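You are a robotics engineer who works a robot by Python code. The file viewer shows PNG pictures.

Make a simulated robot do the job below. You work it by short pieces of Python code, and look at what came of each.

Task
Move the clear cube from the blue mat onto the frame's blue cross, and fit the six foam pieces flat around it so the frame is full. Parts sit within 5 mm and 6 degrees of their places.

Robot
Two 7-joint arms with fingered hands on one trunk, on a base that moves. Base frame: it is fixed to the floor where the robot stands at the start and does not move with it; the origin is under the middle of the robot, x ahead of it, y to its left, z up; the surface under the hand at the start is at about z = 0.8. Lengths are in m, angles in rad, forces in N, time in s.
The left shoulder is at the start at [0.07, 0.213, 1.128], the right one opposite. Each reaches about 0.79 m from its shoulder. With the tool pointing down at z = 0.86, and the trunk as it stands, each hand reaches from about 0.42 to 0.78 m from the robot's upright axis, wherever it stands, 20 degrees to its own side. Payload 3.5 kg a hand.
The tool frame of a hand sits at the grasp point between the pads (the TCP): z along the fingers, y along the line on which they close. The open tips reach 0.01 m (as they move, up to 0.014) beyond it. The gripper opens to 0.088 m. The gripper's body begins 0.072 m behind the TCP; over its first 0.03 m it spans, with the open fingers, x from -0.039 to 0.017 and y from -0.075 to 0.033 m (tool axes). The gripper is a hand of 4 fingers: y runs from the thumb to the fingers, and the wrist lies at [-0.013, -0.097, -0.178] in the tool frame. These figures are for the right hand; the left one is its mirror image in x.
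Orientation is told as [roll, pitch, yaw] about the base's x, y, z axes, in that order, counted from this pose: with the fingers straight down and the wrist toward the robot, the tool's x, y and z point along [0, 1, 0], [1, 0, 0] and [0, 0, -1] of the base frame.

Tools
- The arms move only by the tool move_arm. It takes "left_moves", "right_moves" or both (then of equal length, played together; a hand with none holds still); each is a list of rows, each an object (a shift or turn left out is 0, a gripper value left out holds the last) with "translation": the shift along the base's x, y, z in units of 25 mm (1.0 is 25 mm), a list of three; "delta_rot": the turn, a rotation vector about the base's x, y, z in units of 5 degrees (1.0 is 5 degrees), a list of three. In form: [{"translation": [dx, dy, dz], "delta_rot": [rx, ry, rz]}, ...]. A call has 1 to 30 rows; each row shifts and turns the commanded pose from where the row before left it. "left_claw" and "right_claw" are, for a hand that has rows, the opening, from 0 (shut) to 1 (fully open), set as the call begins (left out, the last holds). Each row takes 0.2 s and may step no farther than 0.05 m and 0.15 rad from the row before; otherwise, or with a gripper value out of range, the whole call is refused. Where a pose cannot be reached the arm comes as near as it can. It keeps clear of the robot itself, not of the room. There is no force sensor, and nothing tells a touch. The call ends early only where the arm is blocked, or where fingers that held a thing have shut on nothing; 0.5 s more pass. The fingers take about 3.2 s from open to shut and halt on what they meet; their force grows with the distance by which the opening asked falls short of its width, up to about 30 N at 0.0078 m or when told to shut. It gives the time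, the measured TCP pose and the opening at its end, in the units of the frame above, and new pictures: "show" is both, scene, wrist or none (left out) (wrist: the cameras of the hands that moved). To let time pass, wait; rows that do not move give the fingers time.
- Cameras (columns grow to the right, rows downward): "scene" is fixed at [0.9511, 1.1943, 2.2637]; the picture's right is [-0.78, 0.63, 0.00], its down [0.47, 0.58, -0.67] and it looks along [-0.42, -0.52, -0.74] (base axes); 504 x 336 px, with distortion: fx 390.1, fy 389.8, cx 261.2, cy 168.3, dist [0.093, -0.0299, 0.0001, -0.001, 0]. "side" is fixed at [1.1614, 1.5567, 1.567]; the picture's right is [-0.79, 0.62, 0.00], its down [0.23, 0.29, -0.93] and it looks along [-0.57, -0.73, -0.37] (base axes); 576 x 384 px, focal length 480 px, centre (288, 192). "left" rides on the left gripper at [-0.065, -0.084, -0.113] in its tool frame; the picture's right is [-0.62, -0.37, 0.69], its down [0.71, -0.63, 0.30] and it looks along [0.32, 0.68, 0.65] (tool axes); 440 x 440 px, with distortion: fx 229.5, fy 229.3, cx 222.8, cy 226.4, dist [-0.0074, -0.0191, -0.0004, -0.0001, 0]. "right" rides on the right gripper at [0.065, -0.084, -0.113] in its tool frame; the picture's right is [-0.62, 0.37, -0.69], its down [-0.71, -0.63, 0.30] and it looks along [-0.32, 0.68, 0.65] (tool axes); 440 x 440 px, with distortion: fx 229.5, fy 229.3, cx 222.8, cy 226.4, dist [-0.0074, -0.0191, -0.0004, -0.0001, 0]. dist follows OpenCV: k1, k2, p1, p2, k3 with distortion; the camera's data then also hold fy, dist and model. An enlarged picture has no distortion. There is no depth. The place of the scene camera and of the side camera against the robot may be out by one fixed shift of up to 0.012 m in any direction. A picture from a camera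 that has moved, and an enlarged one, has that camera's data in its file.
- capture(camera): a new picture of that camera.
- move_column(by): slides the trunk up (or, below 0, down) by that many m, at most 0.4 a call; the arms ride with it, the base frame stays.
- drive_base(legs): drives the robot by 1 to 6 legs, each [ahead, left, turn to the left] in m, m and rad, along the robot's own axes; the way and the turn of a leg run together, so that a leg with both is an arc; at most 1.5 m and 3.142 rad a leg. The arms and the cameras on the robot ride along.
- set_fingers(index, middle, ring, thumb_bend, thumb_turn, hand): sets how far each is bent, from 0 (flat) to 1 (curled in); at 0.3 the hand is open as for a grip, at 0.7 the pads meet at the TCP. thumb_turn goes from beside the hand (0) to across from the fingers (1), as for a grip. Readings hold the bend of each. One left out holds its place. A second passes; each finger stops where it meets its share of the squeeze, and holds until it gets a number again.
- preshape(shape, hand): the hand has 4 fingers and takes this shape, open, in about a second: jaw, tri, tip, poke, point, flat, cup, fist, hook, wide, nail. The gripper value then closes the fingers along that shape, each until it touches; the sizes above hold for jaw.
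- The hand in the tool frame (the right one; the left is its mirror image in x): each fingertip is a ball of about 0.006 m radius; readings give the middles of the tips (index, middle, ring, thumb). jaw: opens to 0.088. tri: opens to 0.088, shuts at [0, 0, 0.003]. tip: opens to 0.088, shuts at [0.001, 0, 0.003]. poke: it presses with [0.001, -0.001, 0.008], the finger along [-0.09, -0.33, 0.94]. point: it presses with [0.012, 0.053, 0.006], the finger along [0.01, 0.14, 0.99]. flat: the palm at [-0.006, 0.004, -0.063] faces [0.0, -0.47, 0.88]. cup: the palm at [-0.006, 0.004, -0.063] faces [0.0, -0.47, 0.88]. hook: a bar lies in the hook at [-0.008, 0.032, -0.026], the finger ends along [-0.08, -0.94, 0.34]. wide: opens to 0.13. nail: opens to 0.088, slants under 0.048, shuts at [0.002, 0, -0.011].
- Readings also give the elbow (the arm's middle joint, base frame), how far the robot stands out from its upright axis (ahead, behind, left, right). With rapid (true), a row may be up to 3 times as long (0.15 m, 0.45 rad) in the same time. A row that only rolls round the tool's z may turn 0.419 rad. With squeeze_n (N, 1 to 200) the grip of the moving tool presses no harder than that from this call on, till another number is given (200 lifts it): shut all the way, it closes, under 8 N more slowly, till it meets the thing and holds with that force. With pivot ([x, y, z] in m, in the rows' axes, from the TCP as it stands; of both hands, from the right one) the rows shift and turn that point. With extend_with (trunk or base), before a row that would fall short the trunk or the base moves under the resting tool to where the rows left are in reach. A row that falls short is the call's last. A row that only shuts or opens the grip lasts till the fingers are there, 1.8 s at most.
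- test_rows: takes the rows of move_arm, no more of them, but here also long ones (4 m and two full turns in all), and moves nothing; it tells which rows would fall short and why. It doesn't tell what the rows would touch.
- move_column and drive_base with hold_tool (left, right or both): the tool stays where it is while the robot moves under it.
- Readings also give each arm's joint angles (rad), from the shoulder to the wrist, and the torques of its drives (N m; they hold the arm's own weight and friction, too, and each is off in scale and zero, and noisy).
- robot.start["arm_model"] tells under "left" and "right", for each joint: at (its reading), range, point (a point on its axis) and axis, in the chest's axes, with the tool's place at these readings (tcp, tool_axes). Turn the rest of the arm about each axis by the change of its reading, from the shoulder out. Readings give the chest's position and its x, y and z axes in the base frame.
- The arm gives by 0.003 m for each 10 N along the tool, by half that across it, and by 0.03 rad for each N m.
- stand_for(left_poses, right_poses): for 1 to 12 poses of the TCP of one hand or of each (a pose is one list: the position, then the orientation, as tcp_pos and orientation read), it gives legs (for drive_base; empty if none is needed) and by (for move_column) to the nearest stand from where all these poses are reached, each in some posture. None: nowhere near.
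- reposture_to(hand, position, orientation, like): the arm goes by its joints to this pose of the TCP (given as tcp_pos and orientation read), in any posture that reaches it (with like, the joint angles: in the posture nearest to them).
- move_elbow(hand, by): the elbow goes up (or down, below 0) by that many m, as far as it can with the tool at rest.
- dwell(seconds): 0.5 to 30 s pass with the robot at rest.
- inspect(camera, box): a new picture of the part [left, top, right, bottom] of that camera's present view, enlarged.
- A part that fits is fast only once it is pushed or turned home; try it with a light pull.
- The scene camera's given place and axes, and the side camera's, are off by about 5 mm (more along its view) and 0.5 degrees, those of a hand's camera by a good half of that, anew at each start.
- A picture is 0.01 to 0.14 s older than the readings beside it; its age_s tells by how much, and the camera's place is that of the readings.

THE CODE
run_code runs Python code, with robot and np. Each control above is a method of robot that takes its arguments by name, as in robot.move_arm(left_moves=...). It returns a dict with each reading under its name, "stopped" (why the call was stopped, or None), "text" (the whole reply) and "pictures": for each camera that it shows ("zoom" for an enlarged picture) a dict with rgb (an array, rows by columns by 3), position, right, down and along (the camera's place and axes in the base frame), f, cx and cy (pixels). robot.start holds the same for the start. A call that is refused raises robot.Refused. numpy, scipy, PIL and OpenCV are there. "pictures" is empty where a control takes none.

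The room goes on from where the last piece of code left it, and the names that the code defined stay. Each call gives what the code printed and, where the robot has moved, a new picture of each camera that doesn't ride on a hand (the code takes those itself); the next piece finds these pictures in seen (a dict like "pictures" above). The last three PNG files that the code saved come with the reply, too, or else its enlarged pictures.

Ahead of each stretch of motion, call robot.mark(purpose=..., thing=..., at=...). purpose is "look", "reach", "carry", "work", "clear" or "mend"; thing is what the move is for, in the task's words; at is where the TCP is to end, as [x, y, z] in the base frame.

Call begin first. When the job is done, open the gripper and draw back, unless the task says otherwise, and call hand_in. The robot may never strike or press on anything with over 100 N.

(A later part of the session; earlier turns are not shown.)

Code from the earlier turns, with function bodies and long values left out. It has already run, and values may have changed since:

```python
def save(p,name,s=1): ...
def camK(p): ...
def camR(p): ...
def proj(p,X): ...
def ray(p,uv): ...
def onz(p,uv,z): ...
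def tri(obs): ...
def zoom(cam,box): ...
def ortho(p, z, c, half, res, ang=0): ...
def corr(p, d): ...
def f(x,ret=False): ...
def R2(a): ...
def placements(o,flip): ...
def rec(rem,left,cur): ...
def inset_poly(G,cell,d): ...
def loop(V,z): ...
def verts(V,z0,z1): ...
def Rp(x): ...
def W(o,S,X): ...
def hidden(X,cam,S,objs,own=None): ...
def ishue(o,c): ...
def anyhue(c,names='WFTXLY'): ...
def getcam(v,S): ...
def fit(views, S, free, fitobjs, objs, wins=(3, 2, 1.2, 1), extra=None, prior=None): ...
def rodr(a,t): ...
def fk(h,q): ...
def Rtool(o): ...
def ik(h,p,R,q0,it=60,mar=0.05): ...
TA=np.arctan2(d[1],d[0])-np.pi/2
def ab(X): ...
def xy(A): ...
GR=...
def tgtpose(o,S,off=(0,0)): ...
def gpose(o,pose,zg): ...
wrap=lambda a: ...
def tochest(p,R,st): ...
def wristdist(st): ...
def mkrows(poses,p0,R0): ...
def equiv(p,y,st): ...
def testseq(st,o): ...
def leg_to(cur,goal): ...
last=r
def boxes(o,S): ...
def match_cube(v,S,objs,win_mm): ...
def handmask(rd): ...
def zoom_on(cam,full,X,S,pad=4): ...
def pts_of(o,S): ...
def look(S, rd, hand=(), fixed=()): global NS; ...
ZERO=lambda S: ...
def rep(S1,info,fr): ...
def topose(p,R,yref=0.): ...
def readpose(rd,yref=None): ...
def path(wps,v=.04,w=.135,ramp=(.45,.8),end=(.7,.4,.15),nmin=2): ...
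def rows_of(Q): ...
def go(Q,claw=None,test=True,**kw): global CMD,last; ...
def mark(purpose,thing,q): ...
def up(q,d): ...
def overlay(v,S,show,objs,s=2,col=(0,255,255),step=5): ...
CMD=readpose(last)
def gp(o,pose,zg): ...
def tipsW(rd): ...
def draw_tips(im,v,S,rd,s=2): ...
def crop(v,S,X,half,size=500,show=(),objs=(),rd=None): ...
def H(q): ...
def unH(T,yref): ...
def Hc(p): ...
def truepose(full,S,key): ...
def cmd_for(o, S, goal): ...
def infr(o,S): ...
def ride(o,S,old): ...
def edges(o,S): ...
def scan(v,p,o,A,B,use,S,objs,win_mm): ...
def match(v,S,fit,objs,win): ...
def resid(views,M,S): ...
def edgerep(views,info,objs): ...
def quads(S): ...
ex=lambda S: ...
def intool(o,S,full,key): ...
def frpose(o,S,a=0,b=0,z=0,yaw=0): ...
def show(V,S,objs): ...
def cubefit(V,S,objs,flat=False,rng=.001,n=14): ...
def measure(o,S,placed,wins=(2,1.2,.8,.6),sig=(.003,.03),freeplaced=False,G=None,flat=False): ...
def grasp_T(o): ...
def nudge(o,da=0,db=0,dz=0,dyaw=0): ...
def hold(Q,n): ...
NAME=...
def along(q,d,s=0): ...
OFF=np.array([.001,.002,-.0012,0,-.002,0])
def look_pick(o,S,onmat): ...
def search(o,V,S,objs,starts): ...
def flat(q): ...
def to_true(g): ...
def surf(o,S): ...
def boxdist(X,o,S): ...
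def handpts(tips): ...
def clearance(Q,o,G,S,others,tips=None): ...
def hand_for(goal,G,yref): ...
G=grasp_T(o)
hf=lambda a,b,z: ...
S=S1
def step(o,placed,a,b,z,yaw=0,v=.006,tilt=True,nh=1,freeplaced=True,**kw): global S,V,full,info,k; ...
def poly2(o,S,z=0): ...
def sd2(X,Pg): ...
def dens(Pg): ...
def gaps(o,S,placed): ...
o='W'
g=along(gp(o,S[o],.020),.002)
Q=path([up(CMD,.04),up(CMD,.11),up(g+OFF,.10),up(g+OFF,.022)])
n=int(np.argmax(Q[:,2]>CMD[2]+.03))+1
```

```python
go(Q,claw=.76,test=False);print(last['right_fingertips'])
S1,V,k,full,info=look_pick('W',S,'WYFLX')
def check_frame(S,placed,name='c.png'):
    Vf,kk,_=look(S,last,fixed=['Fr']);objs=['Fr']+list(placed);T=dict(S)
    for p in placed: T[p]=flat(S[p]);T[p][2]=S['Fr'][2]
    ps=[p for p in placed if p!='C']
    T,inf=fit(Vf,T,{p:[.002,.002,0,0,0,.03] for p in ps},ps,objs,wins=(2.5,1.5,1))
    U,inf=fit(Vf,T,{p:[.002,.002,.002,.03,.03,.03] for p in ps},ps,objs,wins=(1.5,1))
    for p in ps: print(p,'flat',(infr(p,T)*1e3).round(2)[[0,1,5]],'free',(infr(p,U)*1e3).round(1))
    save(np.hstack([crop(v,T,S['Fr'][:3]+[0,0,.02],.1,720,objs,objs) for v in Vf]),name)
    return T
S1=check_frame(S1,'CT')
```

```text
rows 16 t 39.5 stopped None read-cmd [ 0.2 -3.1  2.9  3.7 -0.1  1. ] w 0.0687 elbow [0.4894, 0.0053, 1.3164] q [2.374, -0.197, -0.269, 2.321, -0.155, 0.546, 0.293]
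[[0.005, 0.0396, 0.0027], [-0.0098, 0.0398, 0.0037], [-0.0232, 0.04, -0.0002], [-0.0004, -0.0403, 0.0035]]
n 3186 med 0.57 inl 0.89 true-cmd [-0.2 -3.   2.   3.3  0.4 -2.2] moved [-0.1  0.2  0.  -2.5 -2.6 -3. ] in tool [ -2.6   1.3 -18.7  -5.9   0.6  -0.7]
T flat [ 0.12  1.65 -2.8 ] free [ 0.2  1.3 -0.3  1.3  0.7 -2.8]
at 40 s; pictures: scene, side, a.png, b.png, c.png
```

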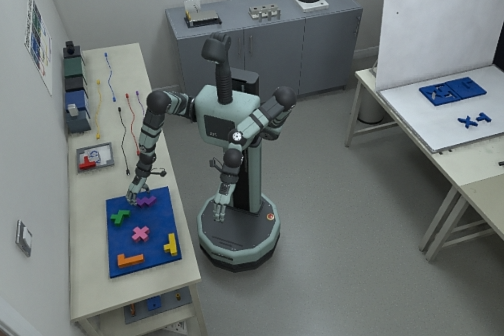

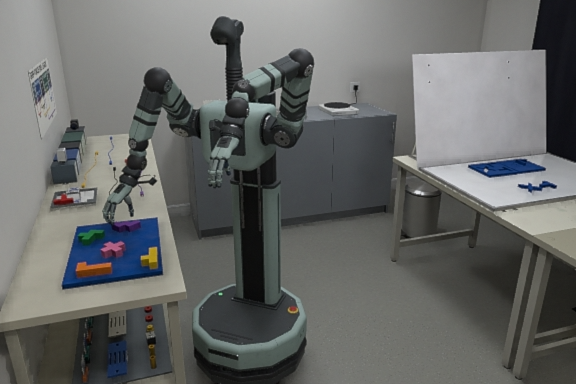

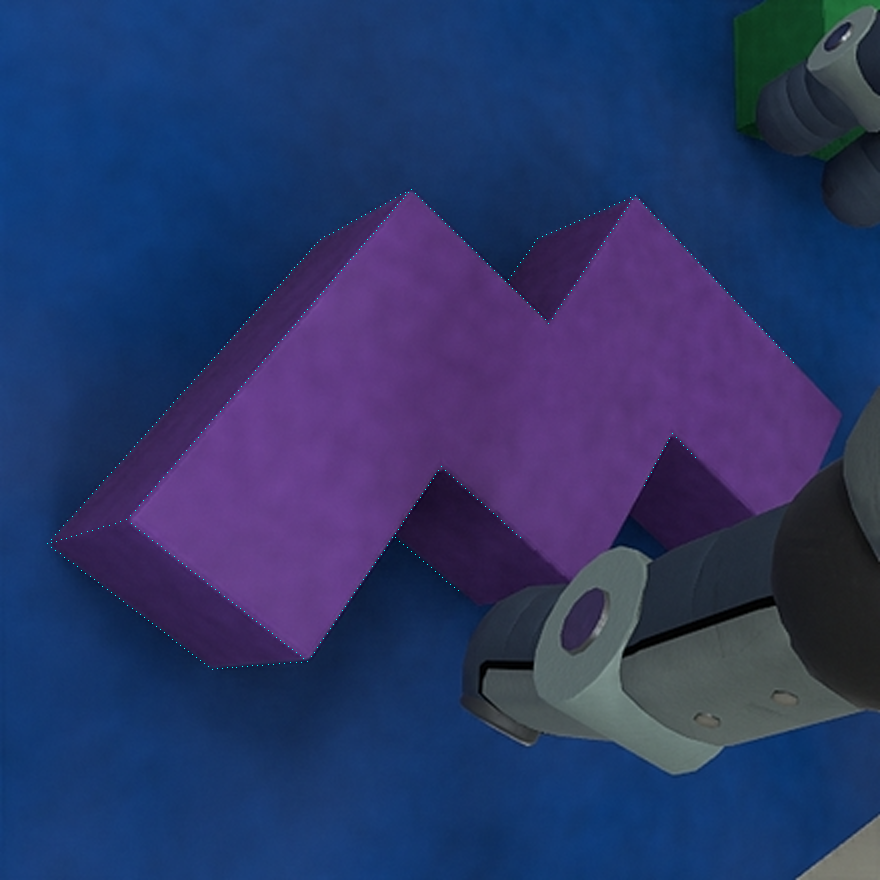

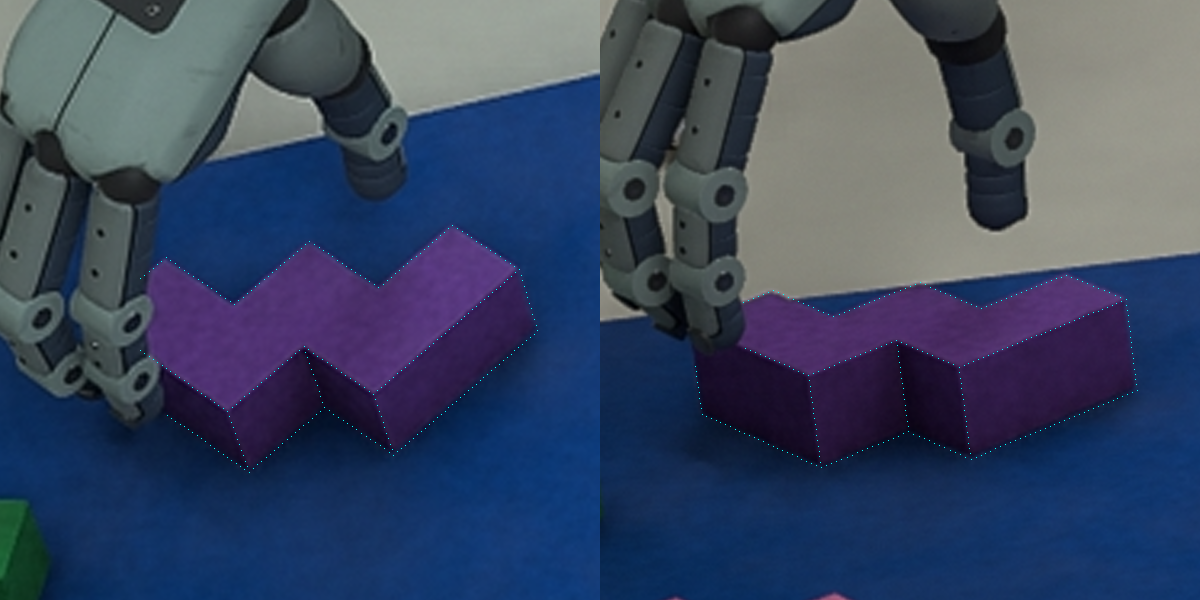

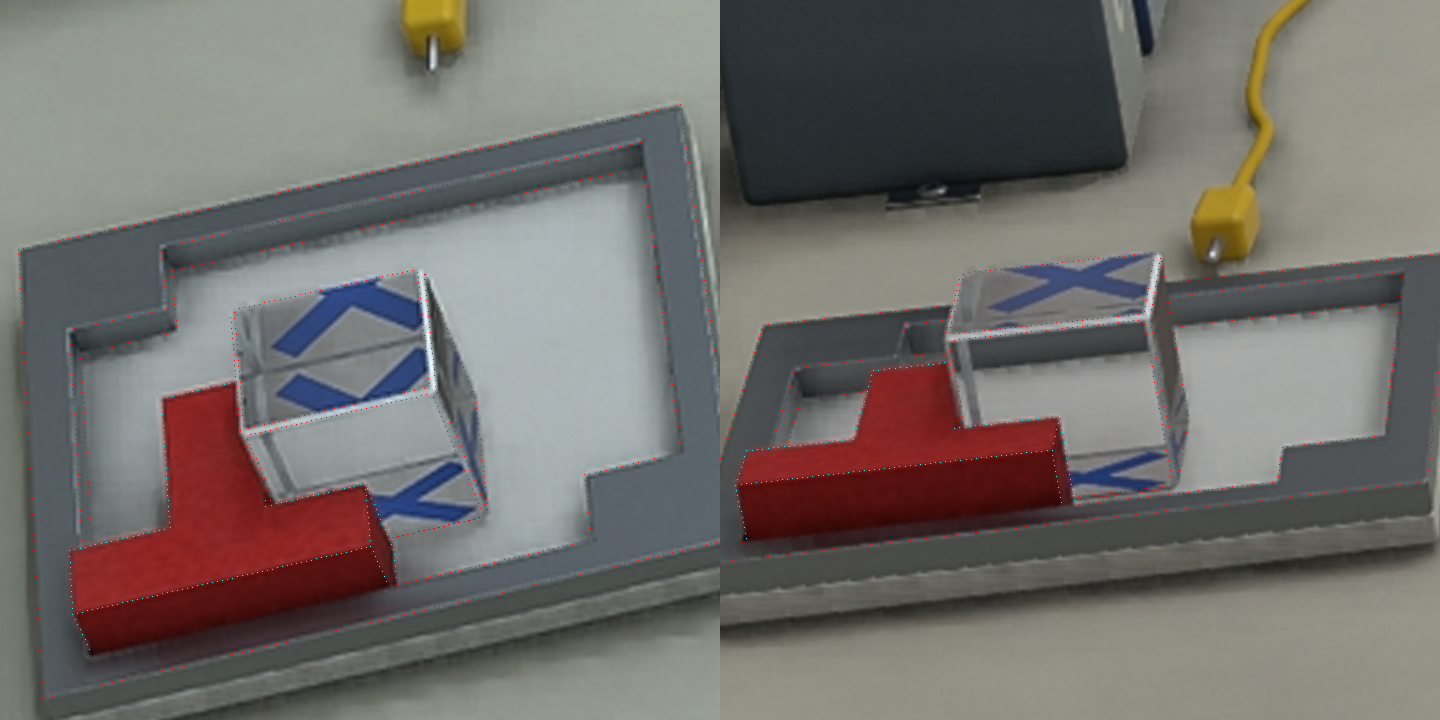

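```python
S=S1;S['T']=frpose('T',S,.00015,.0011,-.0003,-.002)
def pick(o,onmat,zg=.0195,d=.001,sq=6):
    global S,V,k,full,info
    g=along(gp(o,flat(S[o]),zg),d);mark('reach',NAME[o],g)
    go(path([to_true(g)],v=.012,ramp=(.7,),end=(.6,.25)))
    S,V,k,full,info=look_pick(o,S,onmat)
    it=intool(o,S,full,k)
    assert info['inl']>.8 and abs(it[0]+d)<.0035 and abs(it[1])<.0025 and abs(it[2]-(.024-zg))<.002,'off'
    go(np.array([CMD]),claw=0,squeeze_n=sq,test=False);print(last['right_fingertips'])
    S,V,k,full,info=look_pick(o,S,onmat)
pick('W','WYFLX',sq=8)
```

```text
rows 4 t 40.7 stopped None read-cmd [-1.2 -1.   0.5  5.3 -0.9  2.9] w 0.0687 elbow [0.5145, 0.0028, 1.2997] q [2.299, -0.15, -0.211, 2.293, -0.07, 0.606, 0.318]
n 3107 med 0.58 inl 0.89 true-cmd [-1.4 -1.4  1.4  5.2 -0.6 -0.1] moved [-0.2 -0.2 -0.  -0.8 -0.9  0.4] in tool [-0.8 -1.3  4.7 -7.1  0.1 -0.6]
rows 1 t 42.7 stopped None read-cmd [-1.3 -1.1  0.4  5.3 -0.9  2.9] w 0.0409 elbow [0.5145, 0.0028, 1.2997] q [2.299, -0.15, -0.211, 2.293, -0.07, 0.606, 0.316]
[[0.0055, 0.0256, 0.0049], [-0.0101, 0.0249, 0.0029], [-0.0231, 0.0245, -0.0003], [0.0012, -0.0301, 0.0027]]
n 3038 med 0.57 inl 0.88 true-cmd [-1.6 -1.6  1.3  4.6 -0.1  0.1] moved [ -3.    0.    0.3  -0.6  -1.  -75. ] in tool [ -3.8  -0.8   5.1  -7.4  -1.3 -75.8]
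at 43 s; pictures: scene, side, a.png, b.png
```

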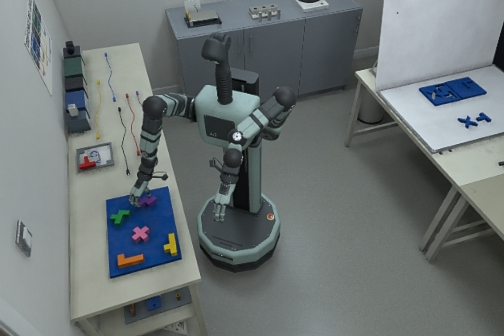

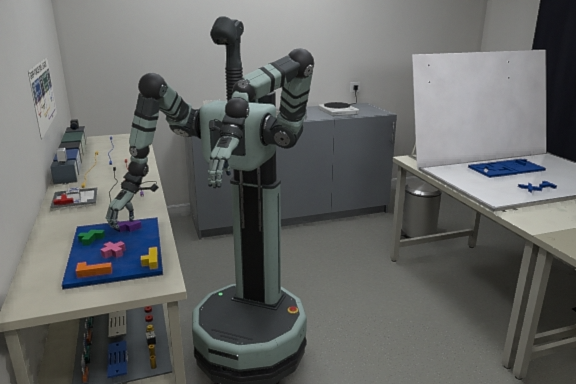

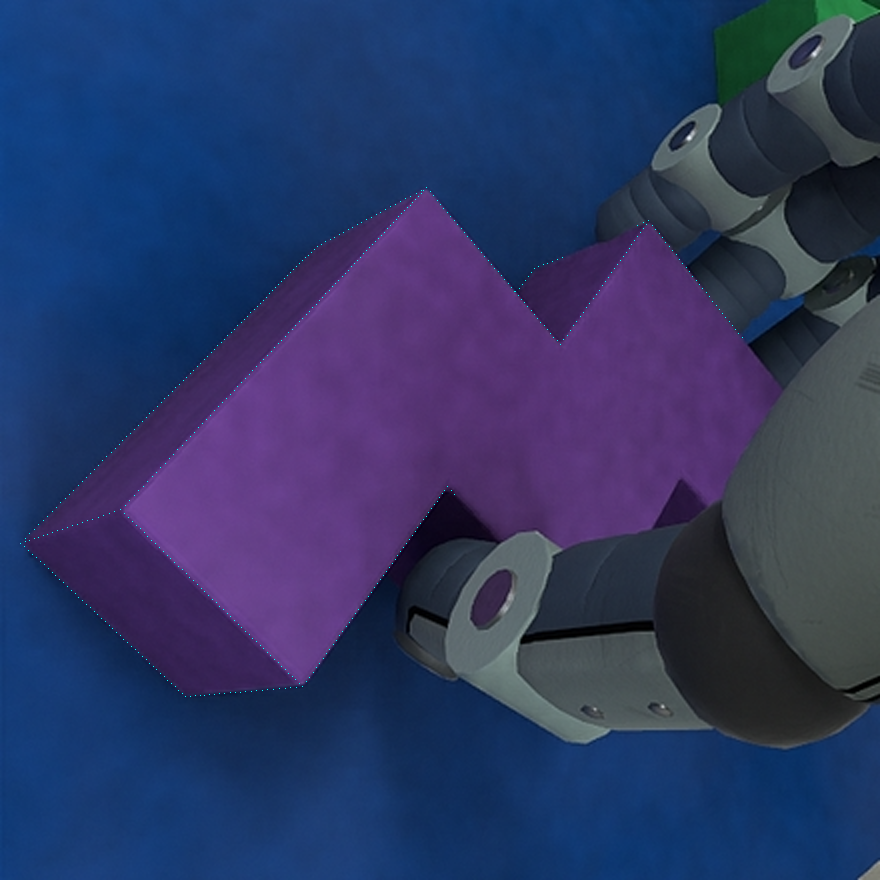

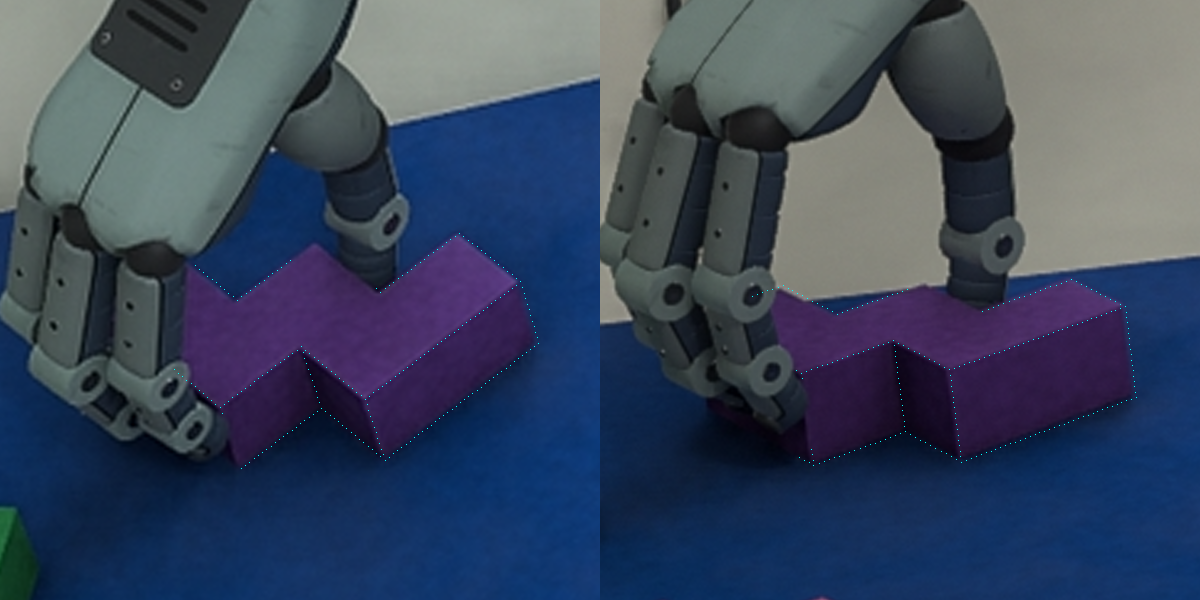

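```python
def carry_plan(o,wps,others,mid=()):
    global G,Q,hf
    G=grasp_T(o);yr=S['Fr'][5]+np.radians(GR[o][1])
    hf=lambda a,b,z: hand_for(frpose(o,S,a,b,z),G,yr)+OFF
    Q=path([up(CMD,.05),up(CMD,.08)]+list(mid)+[hf(*w) for w in wps])
    c=clearance(Q,o,G,S,['Fr']+list(others));print(len(Q),'rows');return c
def carry_go(o,placed,**kw):
    global S,V,k,full,info
    mark('carry',NAME[o],hf(0,0,0))
    go(Q,**kw);print(last['right_fingertips'])
    S[o]=unH(H(CMD-OFF)@G,S['Fr'][5])
    S,V,k,full,info=measure(o,S,placed,G=G,freeplaced=True);gaps(o,S,placed);show(V,S,['Fr',o]+list(placed))
OFF=np.array([.0008,.0005,-.0014,0,-.002,-.002])
assert carry_plan('W',[(-.016,.04,.08),(-.009,.009,.055),(-.005,.005,.018)],'CTYFLX')>2.5
carry_go('W','CT')
```

```text
clearance (hand, piece) mm {'Fr': (15.4, 7.8), 'C': (10.2, 5.8), 'T': (20.5, 5.6), 'F': (27.0, 47.4)}
15 rows
rows 15 t 46.6 stopped None read-cmd [-2.  -1.2  1.4  4.6  2.3 -3.4] w 0.0406 elbow [0.5278, -0.3485, 1.2219] q [2.601, 1.077, -1.14, 1.339, -1.04, -0.757, -1.436]
[[0.0051, 0.0257, 0.0037], [-0.0101, 0.0249, 0.0029], [-0.0231, 0.0245, -0.0003], [-0.0002, -0.0292, 0.003]]
n 3500 med 0.32 inl 0.96 true-cmd [-2.1 -0.2  0.9  4.   4.3  0.9]
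W in frame [ -5.65   4.75  17.27   6.42 -19.87   9.25] n 917 inl 0.90
C in frame [ 0.54 -0.08  0.    0.    0.    5.45] n 1514 inl 0.97
T in frame [ 0.13  1.24 -0.3   0.    0.    2.73] n 494 inl 0.97
in tool [ -4.   -1.    5.  -31.   -3.  -65.4]
gaps {'Fr': -6.16, 'C': 6.18, 'T': 6.85}
at 47 s; pictures: scene, side, a.png, b.png
```

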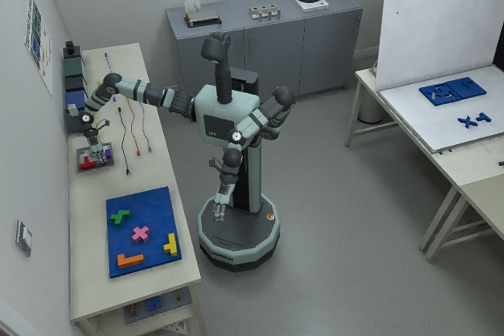

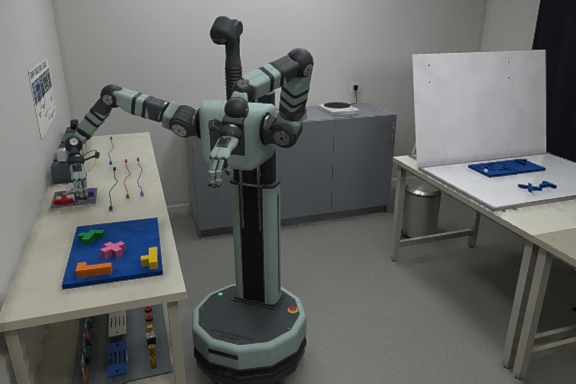

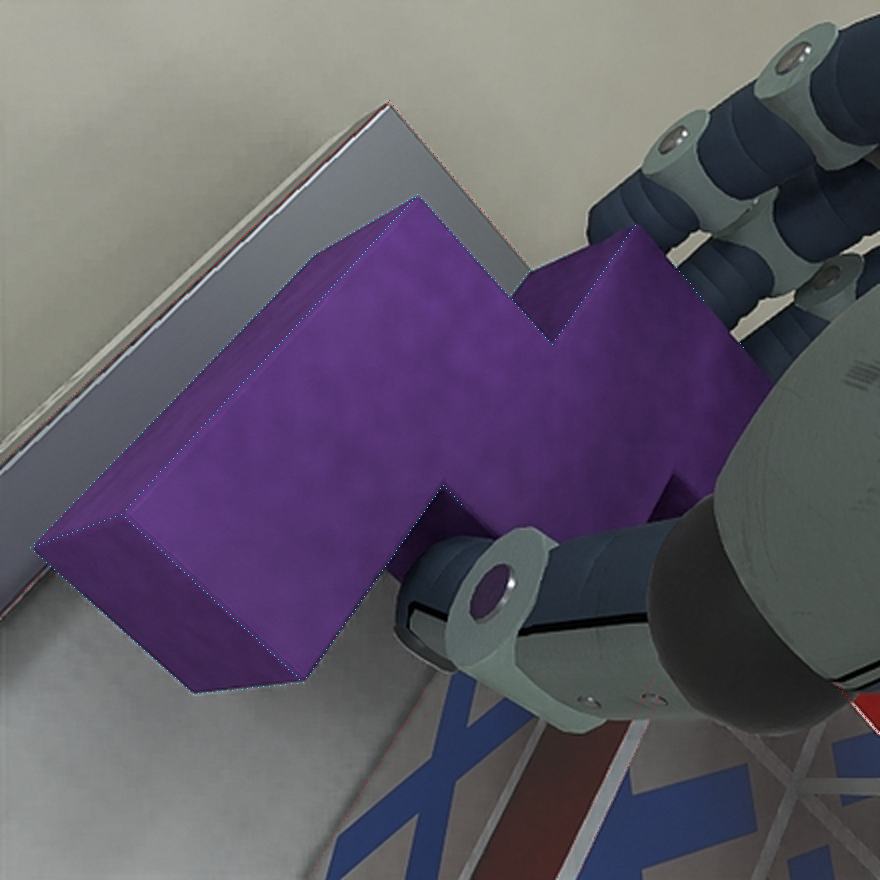

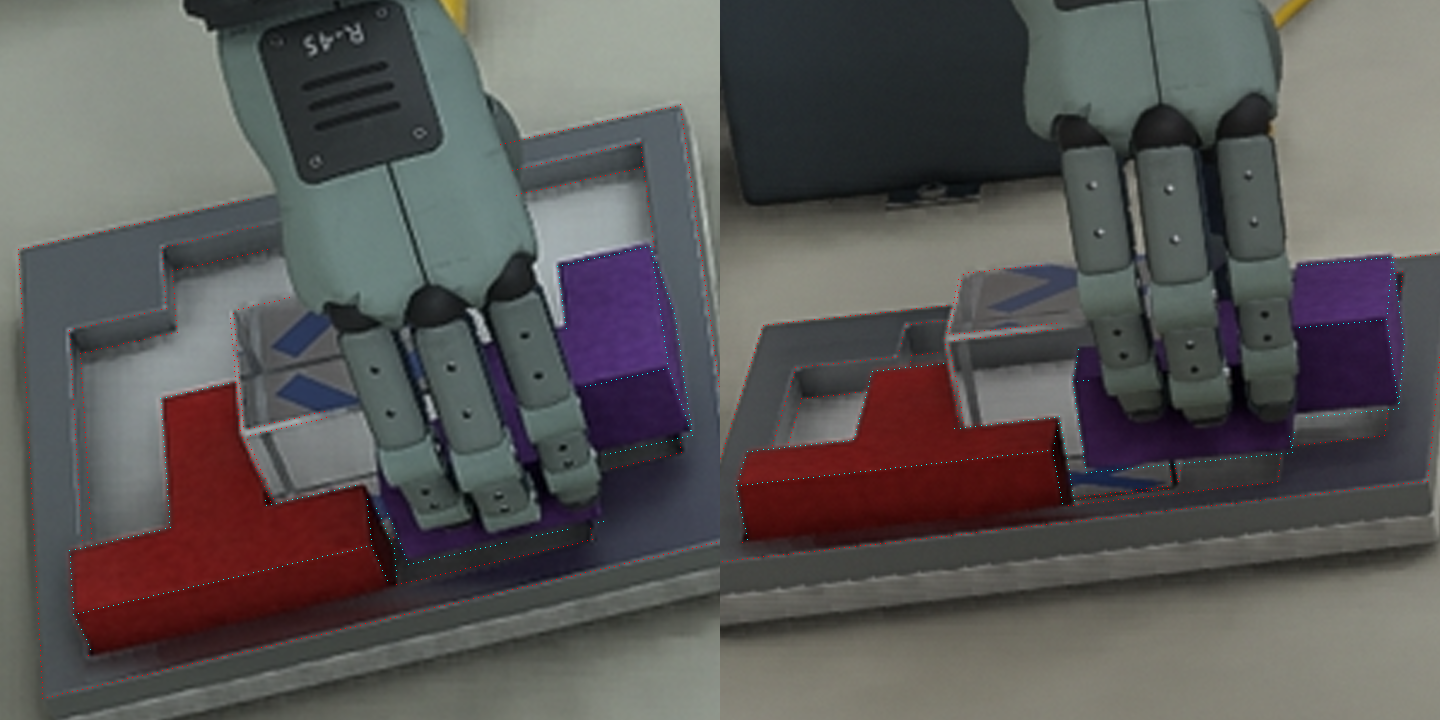

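```python
step('W','CT',0,.2,10.3)
```

```text
rows 5 t 47.7 stopped None read-cmd [-0.5 -2.7  3.2  3.6 -0.8  1.8] w 0.0406 elbow [0.5239, -0.3551, 1.2112] q [2.59, 1.124, -1.093, 1.267, -1.014, -0.805, -1.41]
n 3423 med 0.34 inl 0.96 true-cmd [-0.4 -0.1  0.7  2.4  1.5  3.6]
W in frame [ 1.76  0.83 10.1  -0.31 -4.82  1.91] n 890 inl 0.88
C in frame [ 0.78 -0.05  0.    0.    0.    5.59] n 1312 inl 0.98
T in frame [ 0.24  1.24 -0.3   0.    0.    3.53] n 442 inl 0.90
in tool [ -4.   -1.    5.  -32.7  -3.1 -66.2]
gaps {'Fr': 0.09, 'C': -0.09, 'T': -0.54}
at 48 s; pictures: scene, side, a.png, b.png
```

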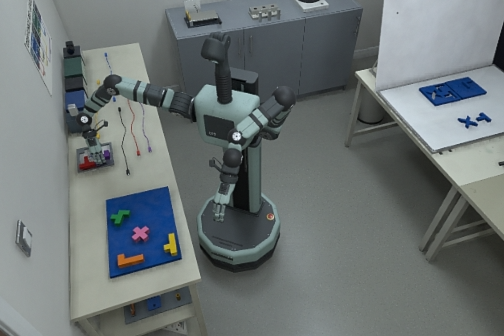

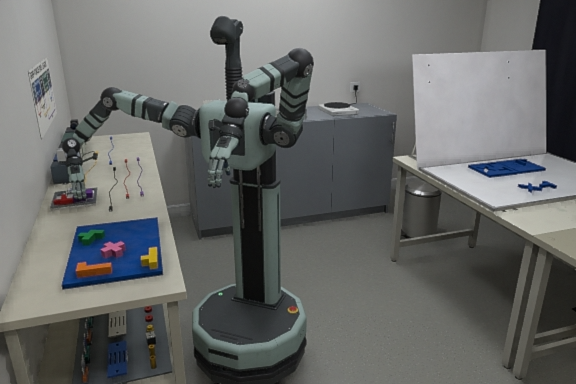

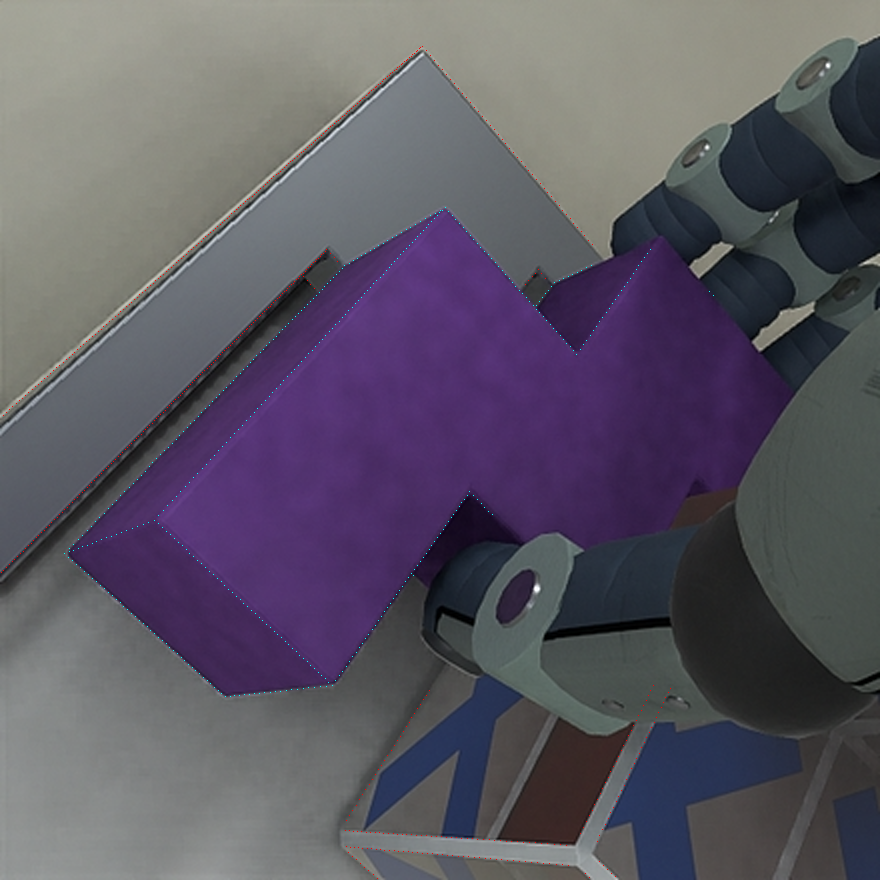

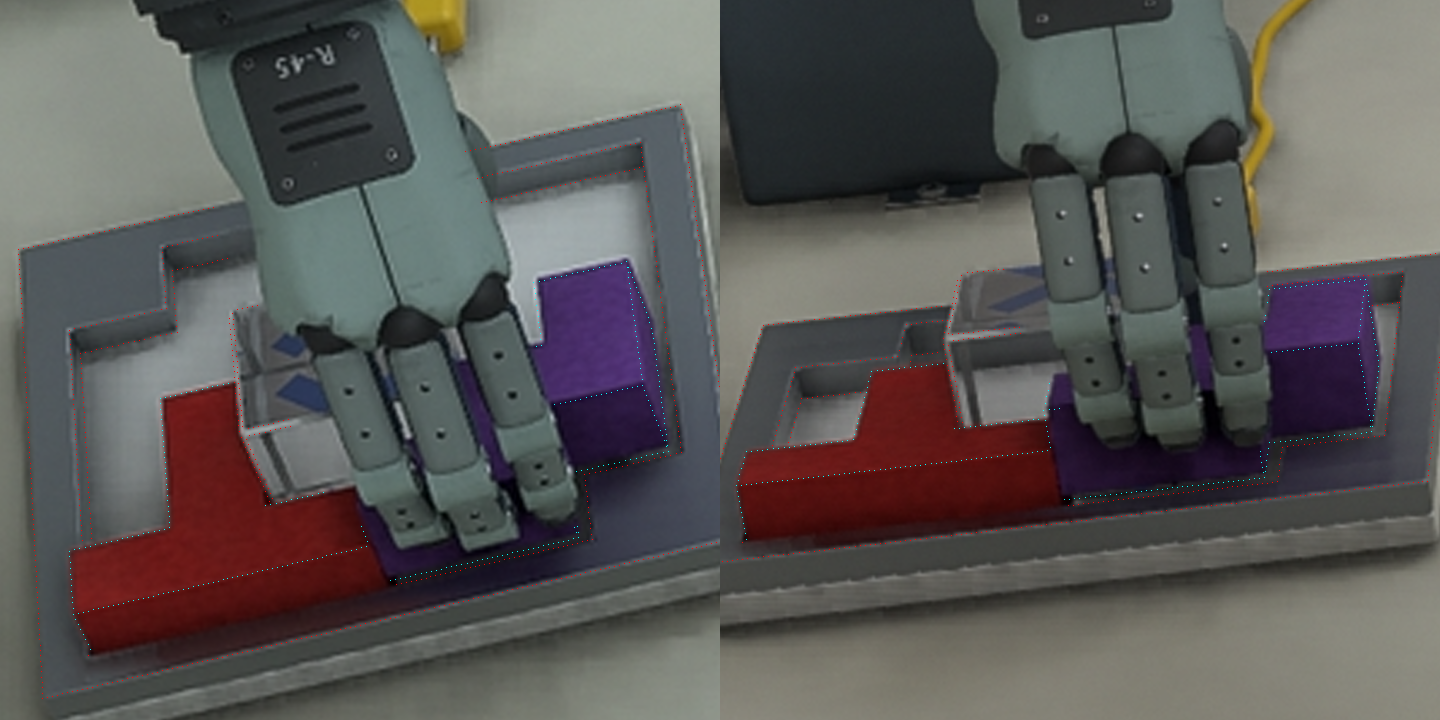

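```python
step('W','CT',.3,-.2,7.0,v=.004)
```

```text
rows 4 t 48.7 stopped None read-cmd [-0.8 -0.7  2.   1.6 -5.2  3.7] w 0.0406 elbow [0.532, -0.3539, 1.2082] q [2.583, 1.129, -1.091, 1.269, -1.012, -0.799, -1.417]
n 3422 med 0.32 inl 0.95 true-cmd [-0.   0.1  0.9  0.2 -2.9  5.9]
W in frame [ 0.63  0.14  7.1  -0.97 -4.31  2.59] n 843 inl 0.90
C in frame [ 0.77 -0.05  0.    0.    0.    5.13] n 1344 inl 0.97
T in frame [ 0.3   1.22 -0.3   0.    0.    2.63] n 468 inl 0.87
in tool [ -4.   -0.9   5.  -32.1  -2.7 -65.9]
gaps {'Fr': 0.75, 'C': 1.05, 'T': 0.69}
at 49 s; pictures: scene, side, a.png, b.png
```

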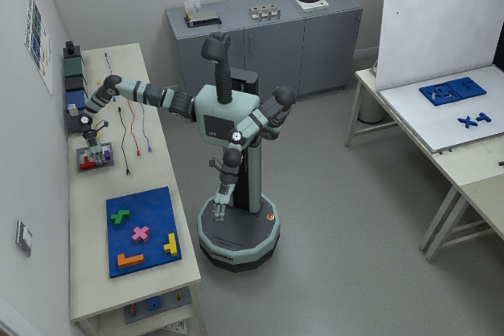

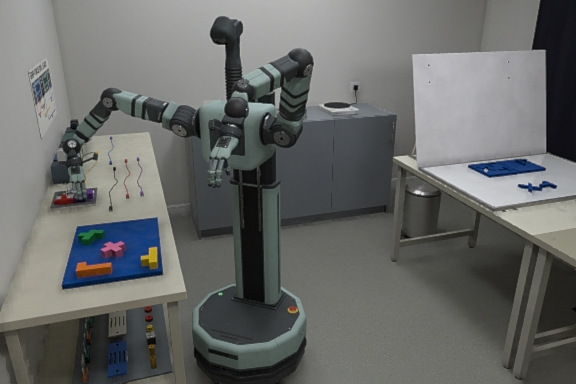

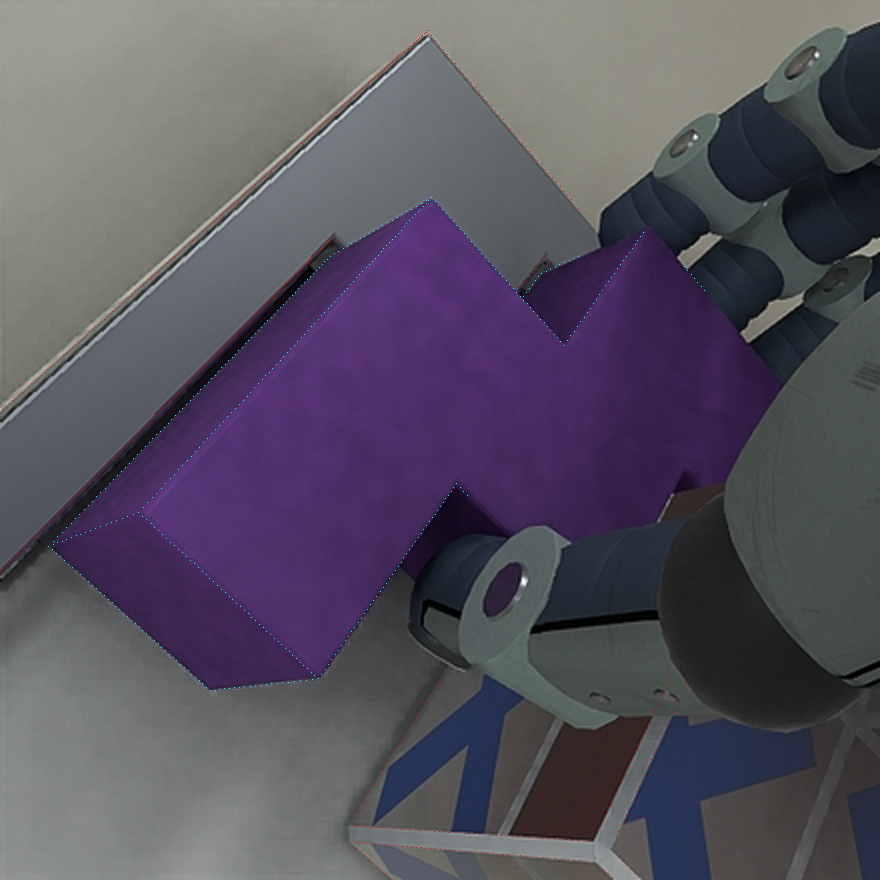

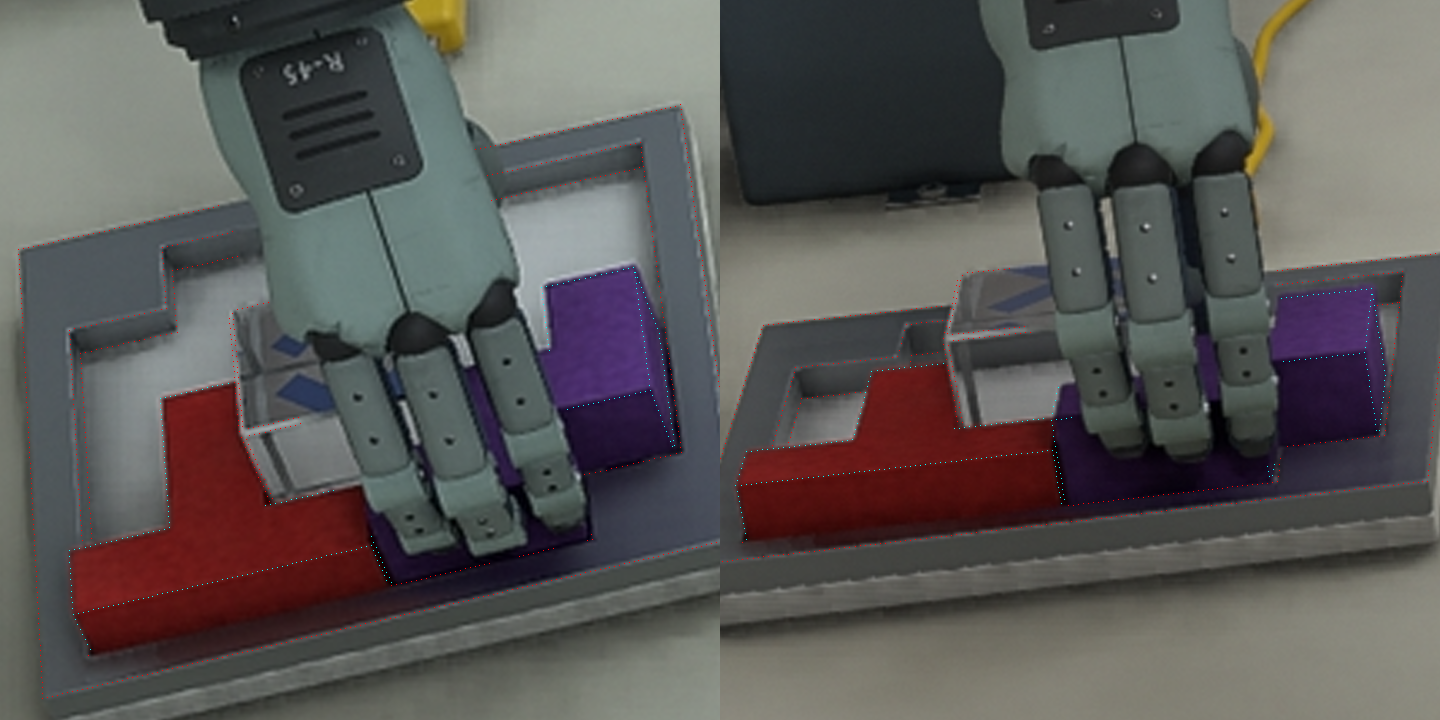

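```python
step('W','CT',-1.1,1.0,0,v=.004)
```

```text
rows 5 t 50.1 stopped None read-cmd [ 0.1  0.   2.6  4.8 -0.2  6.3] w 0.0405 elbow [0.5332, -0.3551, 1.2037] q [2.566, 1.145, -1.068, 1.262, -1.002, -0.803, -1.424]
n 3241 med 0.33 inl 0.95 true-cmd [0.2 0.2 1.2 3.4 0.6 7.7]
W in frame [-0.4   1.07  0.28  3.21 -4.57  2.27] n 637 inl 0.89
C in frame [ 0.79 -0.04  0.    0.    0.    4.92] n 1382 inl 0.98
T in frame [ 0.32  1.22 -0.3   0.    0.    2.38] n 479 inl 0.84
in tool [ -4.1  -1.4   5.  -41.1  -3.3 -65.5]
gaps {'Fr': -0.16, 'C': 2.09, 'T': 1.73}
at 50 s; pictures: scene, side, a.png, b.png
```

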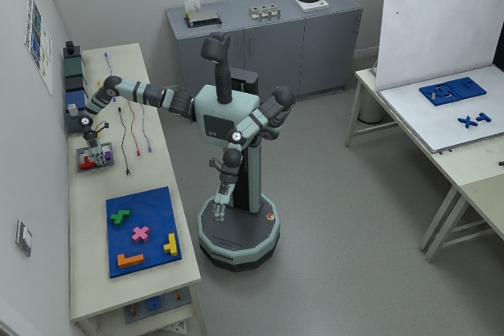

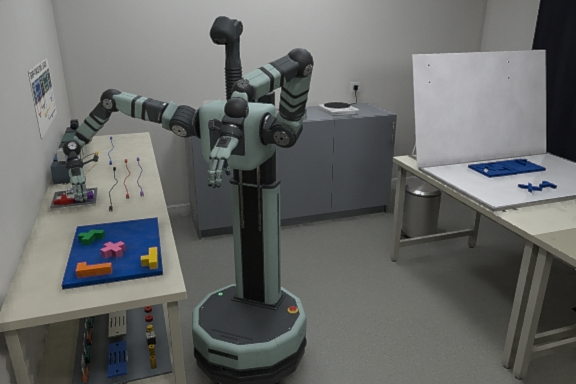

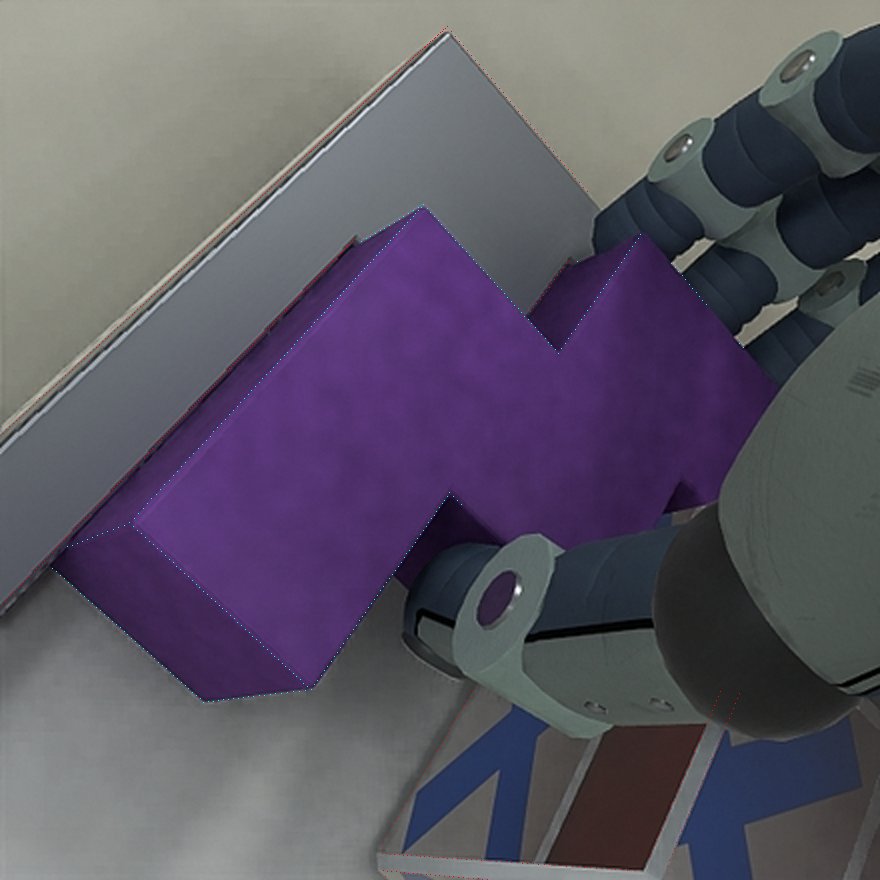

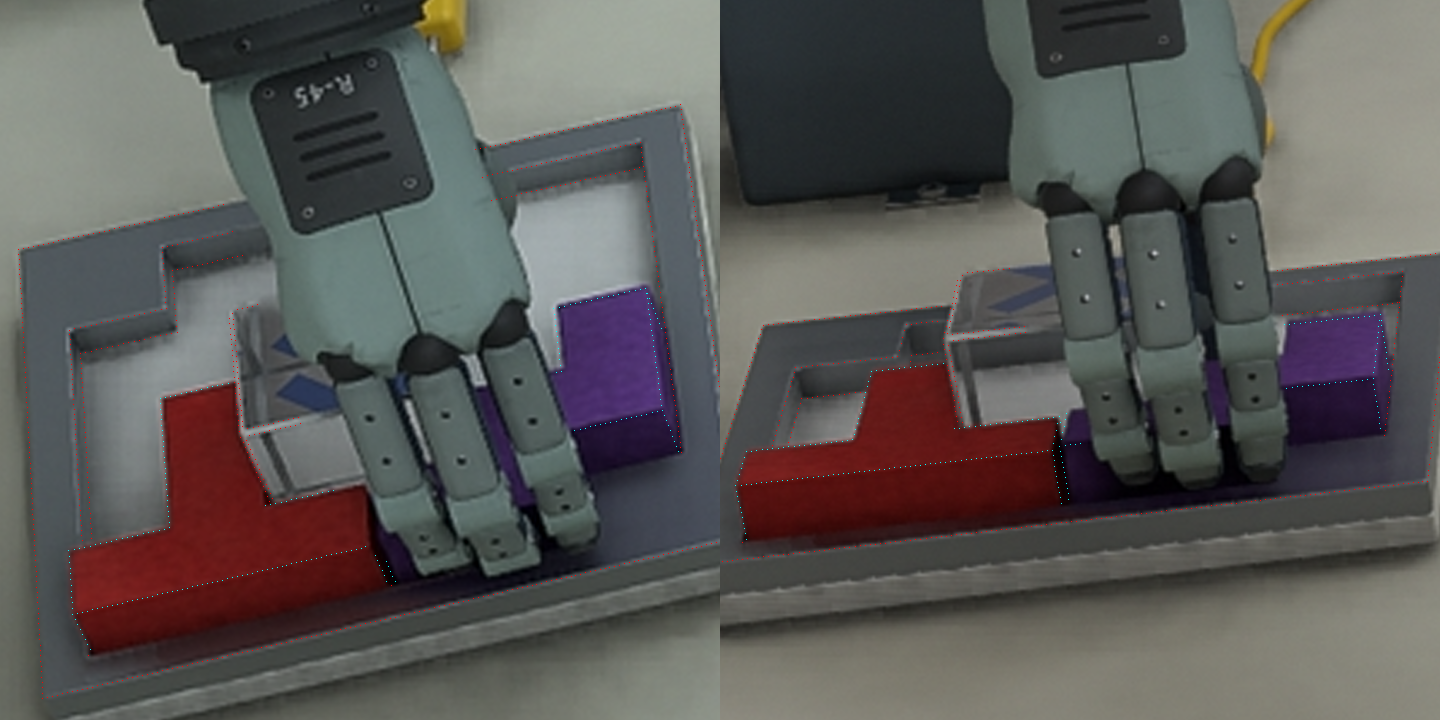

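```python
mark('clear',NAME['W'],up(CMD,.06))
go(np.array([CMD]),claw=.72,test=False);print(last['right_fingertips'])
S,V,k,full,info=measure('W',S,'CT',freeplaced=True,sig=(.0015,.02),wins=(1.5,1,.7,.5));gaps('W',S,'CT')
GR['Y']=((.048,-.014),0,.047)
o='Y';g=along(gp(o,S[o],.0195),.002);print(ab(g),np.degrees(g[5]-TA))
DB=np.r_[xy([0,.14]),0,0,0,0]
Q=path([up(CMD,.06),up(CMD,.11),up(g+OFF-DB,.09),up(g+OFF-DB,.05)])
clearance(Q,None,None,S,['Fr','C']+list('TWYFLX'))
print(len(Q),robot.test_rows(right_moves=rows_of(Q))['text'])
save(overlay(V[0],S,['W'],['W','C','Fr'],s=1),'a.png')
```

```text
rows 1 t 51.5 stopped None read-cmd [-0.8 -1.6  1.9  4.8 -0.2  6.3] w 0.0659 elbow [0.5299, -0.3572, 1.2036] q [2.566, 1.147, -1.066, 1.26, -1.002, -0.805, -1.424]
[[0.0047, 0.0368, 0.0038], [-0.0083, 0.0381, 0.0023], [-0.0241, 0.0377, -0.0002], [-0.0003, -0.0392, 0.0028]]
n 3190 med 0.30 inl 0.96 true-cmd [-0.3 -0.1  0.9  3.3  1.1  7.8]
W in frame [-0.31  0.56 -1.05  4.74  0.51  2.85] n 718 inl 0.89
C in frame [0.7 0.  0.  0.  0.  5.1] n 1252 inl 0.98
T in frame [ 0.28  1.26 -0.3   0.    0.    1.74] n 463 inl 0.87
in tool [ -4.3  -2.    4.  -36.6  -5.5 -65. ]
gaps {'Fr': 0.33, 'C': 1.68, 'T': 1.61}
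[0.53950846 0.52025112] 178.09334996311352
clearance (hand, piece) mm {'Fr': (6.0, 999.0), 'C': (5.1, 999.0), 'T': (19.7, 999.0), 'W': (4.4, 999.0)}
19 every row is in reach
right fingertips at the last pose, as now bent (base frame): [[0.605, 0.164, 0.884], [0.61, 0.178, 0.885], [0.616, 0.191, 0.888], [0.677, 0.139, 0.885]]
at 52 s; pictures: scene, side, a.png
```

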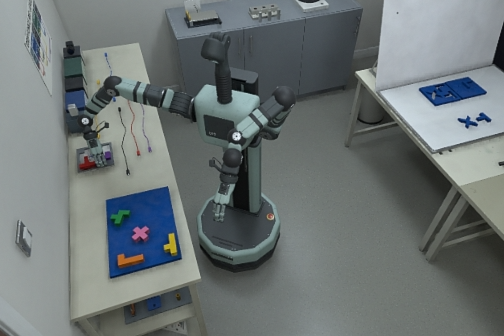

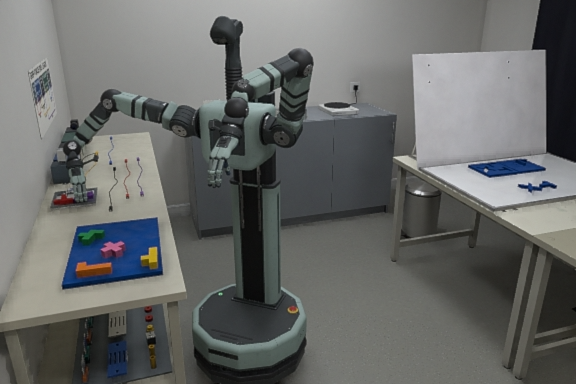

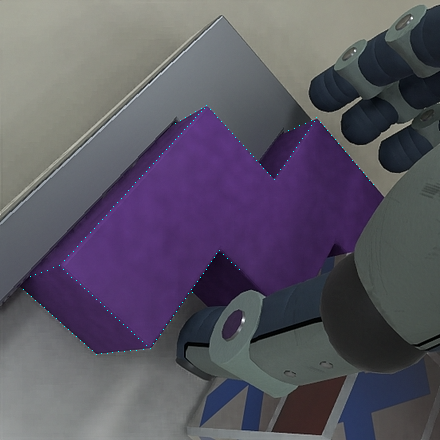

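```python
VW=list(V);kW=k
mark('reach',NAME['Y'],g)
go(Q,claw=.74,test=False)
e0=readpose(last)-CMD
cur=np.array(last['robot x, y, heading']);goal=np.r_[xy([.15,.19]),cur[2]]
last=robot.drive_base(legs=[leg_to(cur,goal)]);print(last['stopped'],last['robot x, y, heading'],goal)
CMD=readpose(last)-e0;print(((CMD-g)*1e3).round(1))
S,V,k,full,info=look_pick('Y',S,'YFLX')
S1=check_frame(S,'CTW')
```

```text
rows 19 t 56.2 stopped None read-cmd [-1.  -1.3  1.7  0.   2.   0.4] w 0.067 elbow [0.5732, -0.017, 1.2211] q [1.99, 0.033, -0.103, 1.161, -1.157, -0.955, -1.335]
None [0.2073, 0.1248, 0.552] [0.2092594  0.12169841 0.543     ]
[ 0.5  3.  48.1 -0.1  0.2  0. ]
n 1447 med 0.67 inl 0.86 true-cmd [-5.1 -0.1  1.1  1.7  2.6  1.5] moved [-0.1  0.2  0.4  0.8 -0.4 -1.3] in tool [ -7.4   0.7 -44.3  -0.6   3.3  -2.8]
T flat [ 0.11  1.64 -2.52] free [ 0.2  1.2 -0.3  1.2  0.9 -2.5]
W flat [-1.17  0.53  3.78] free [-1.2  0.2 -0.2  1.   1.2  2.5]
at 58 s; pictures: scene, side, a.png, b.png, c.png
```

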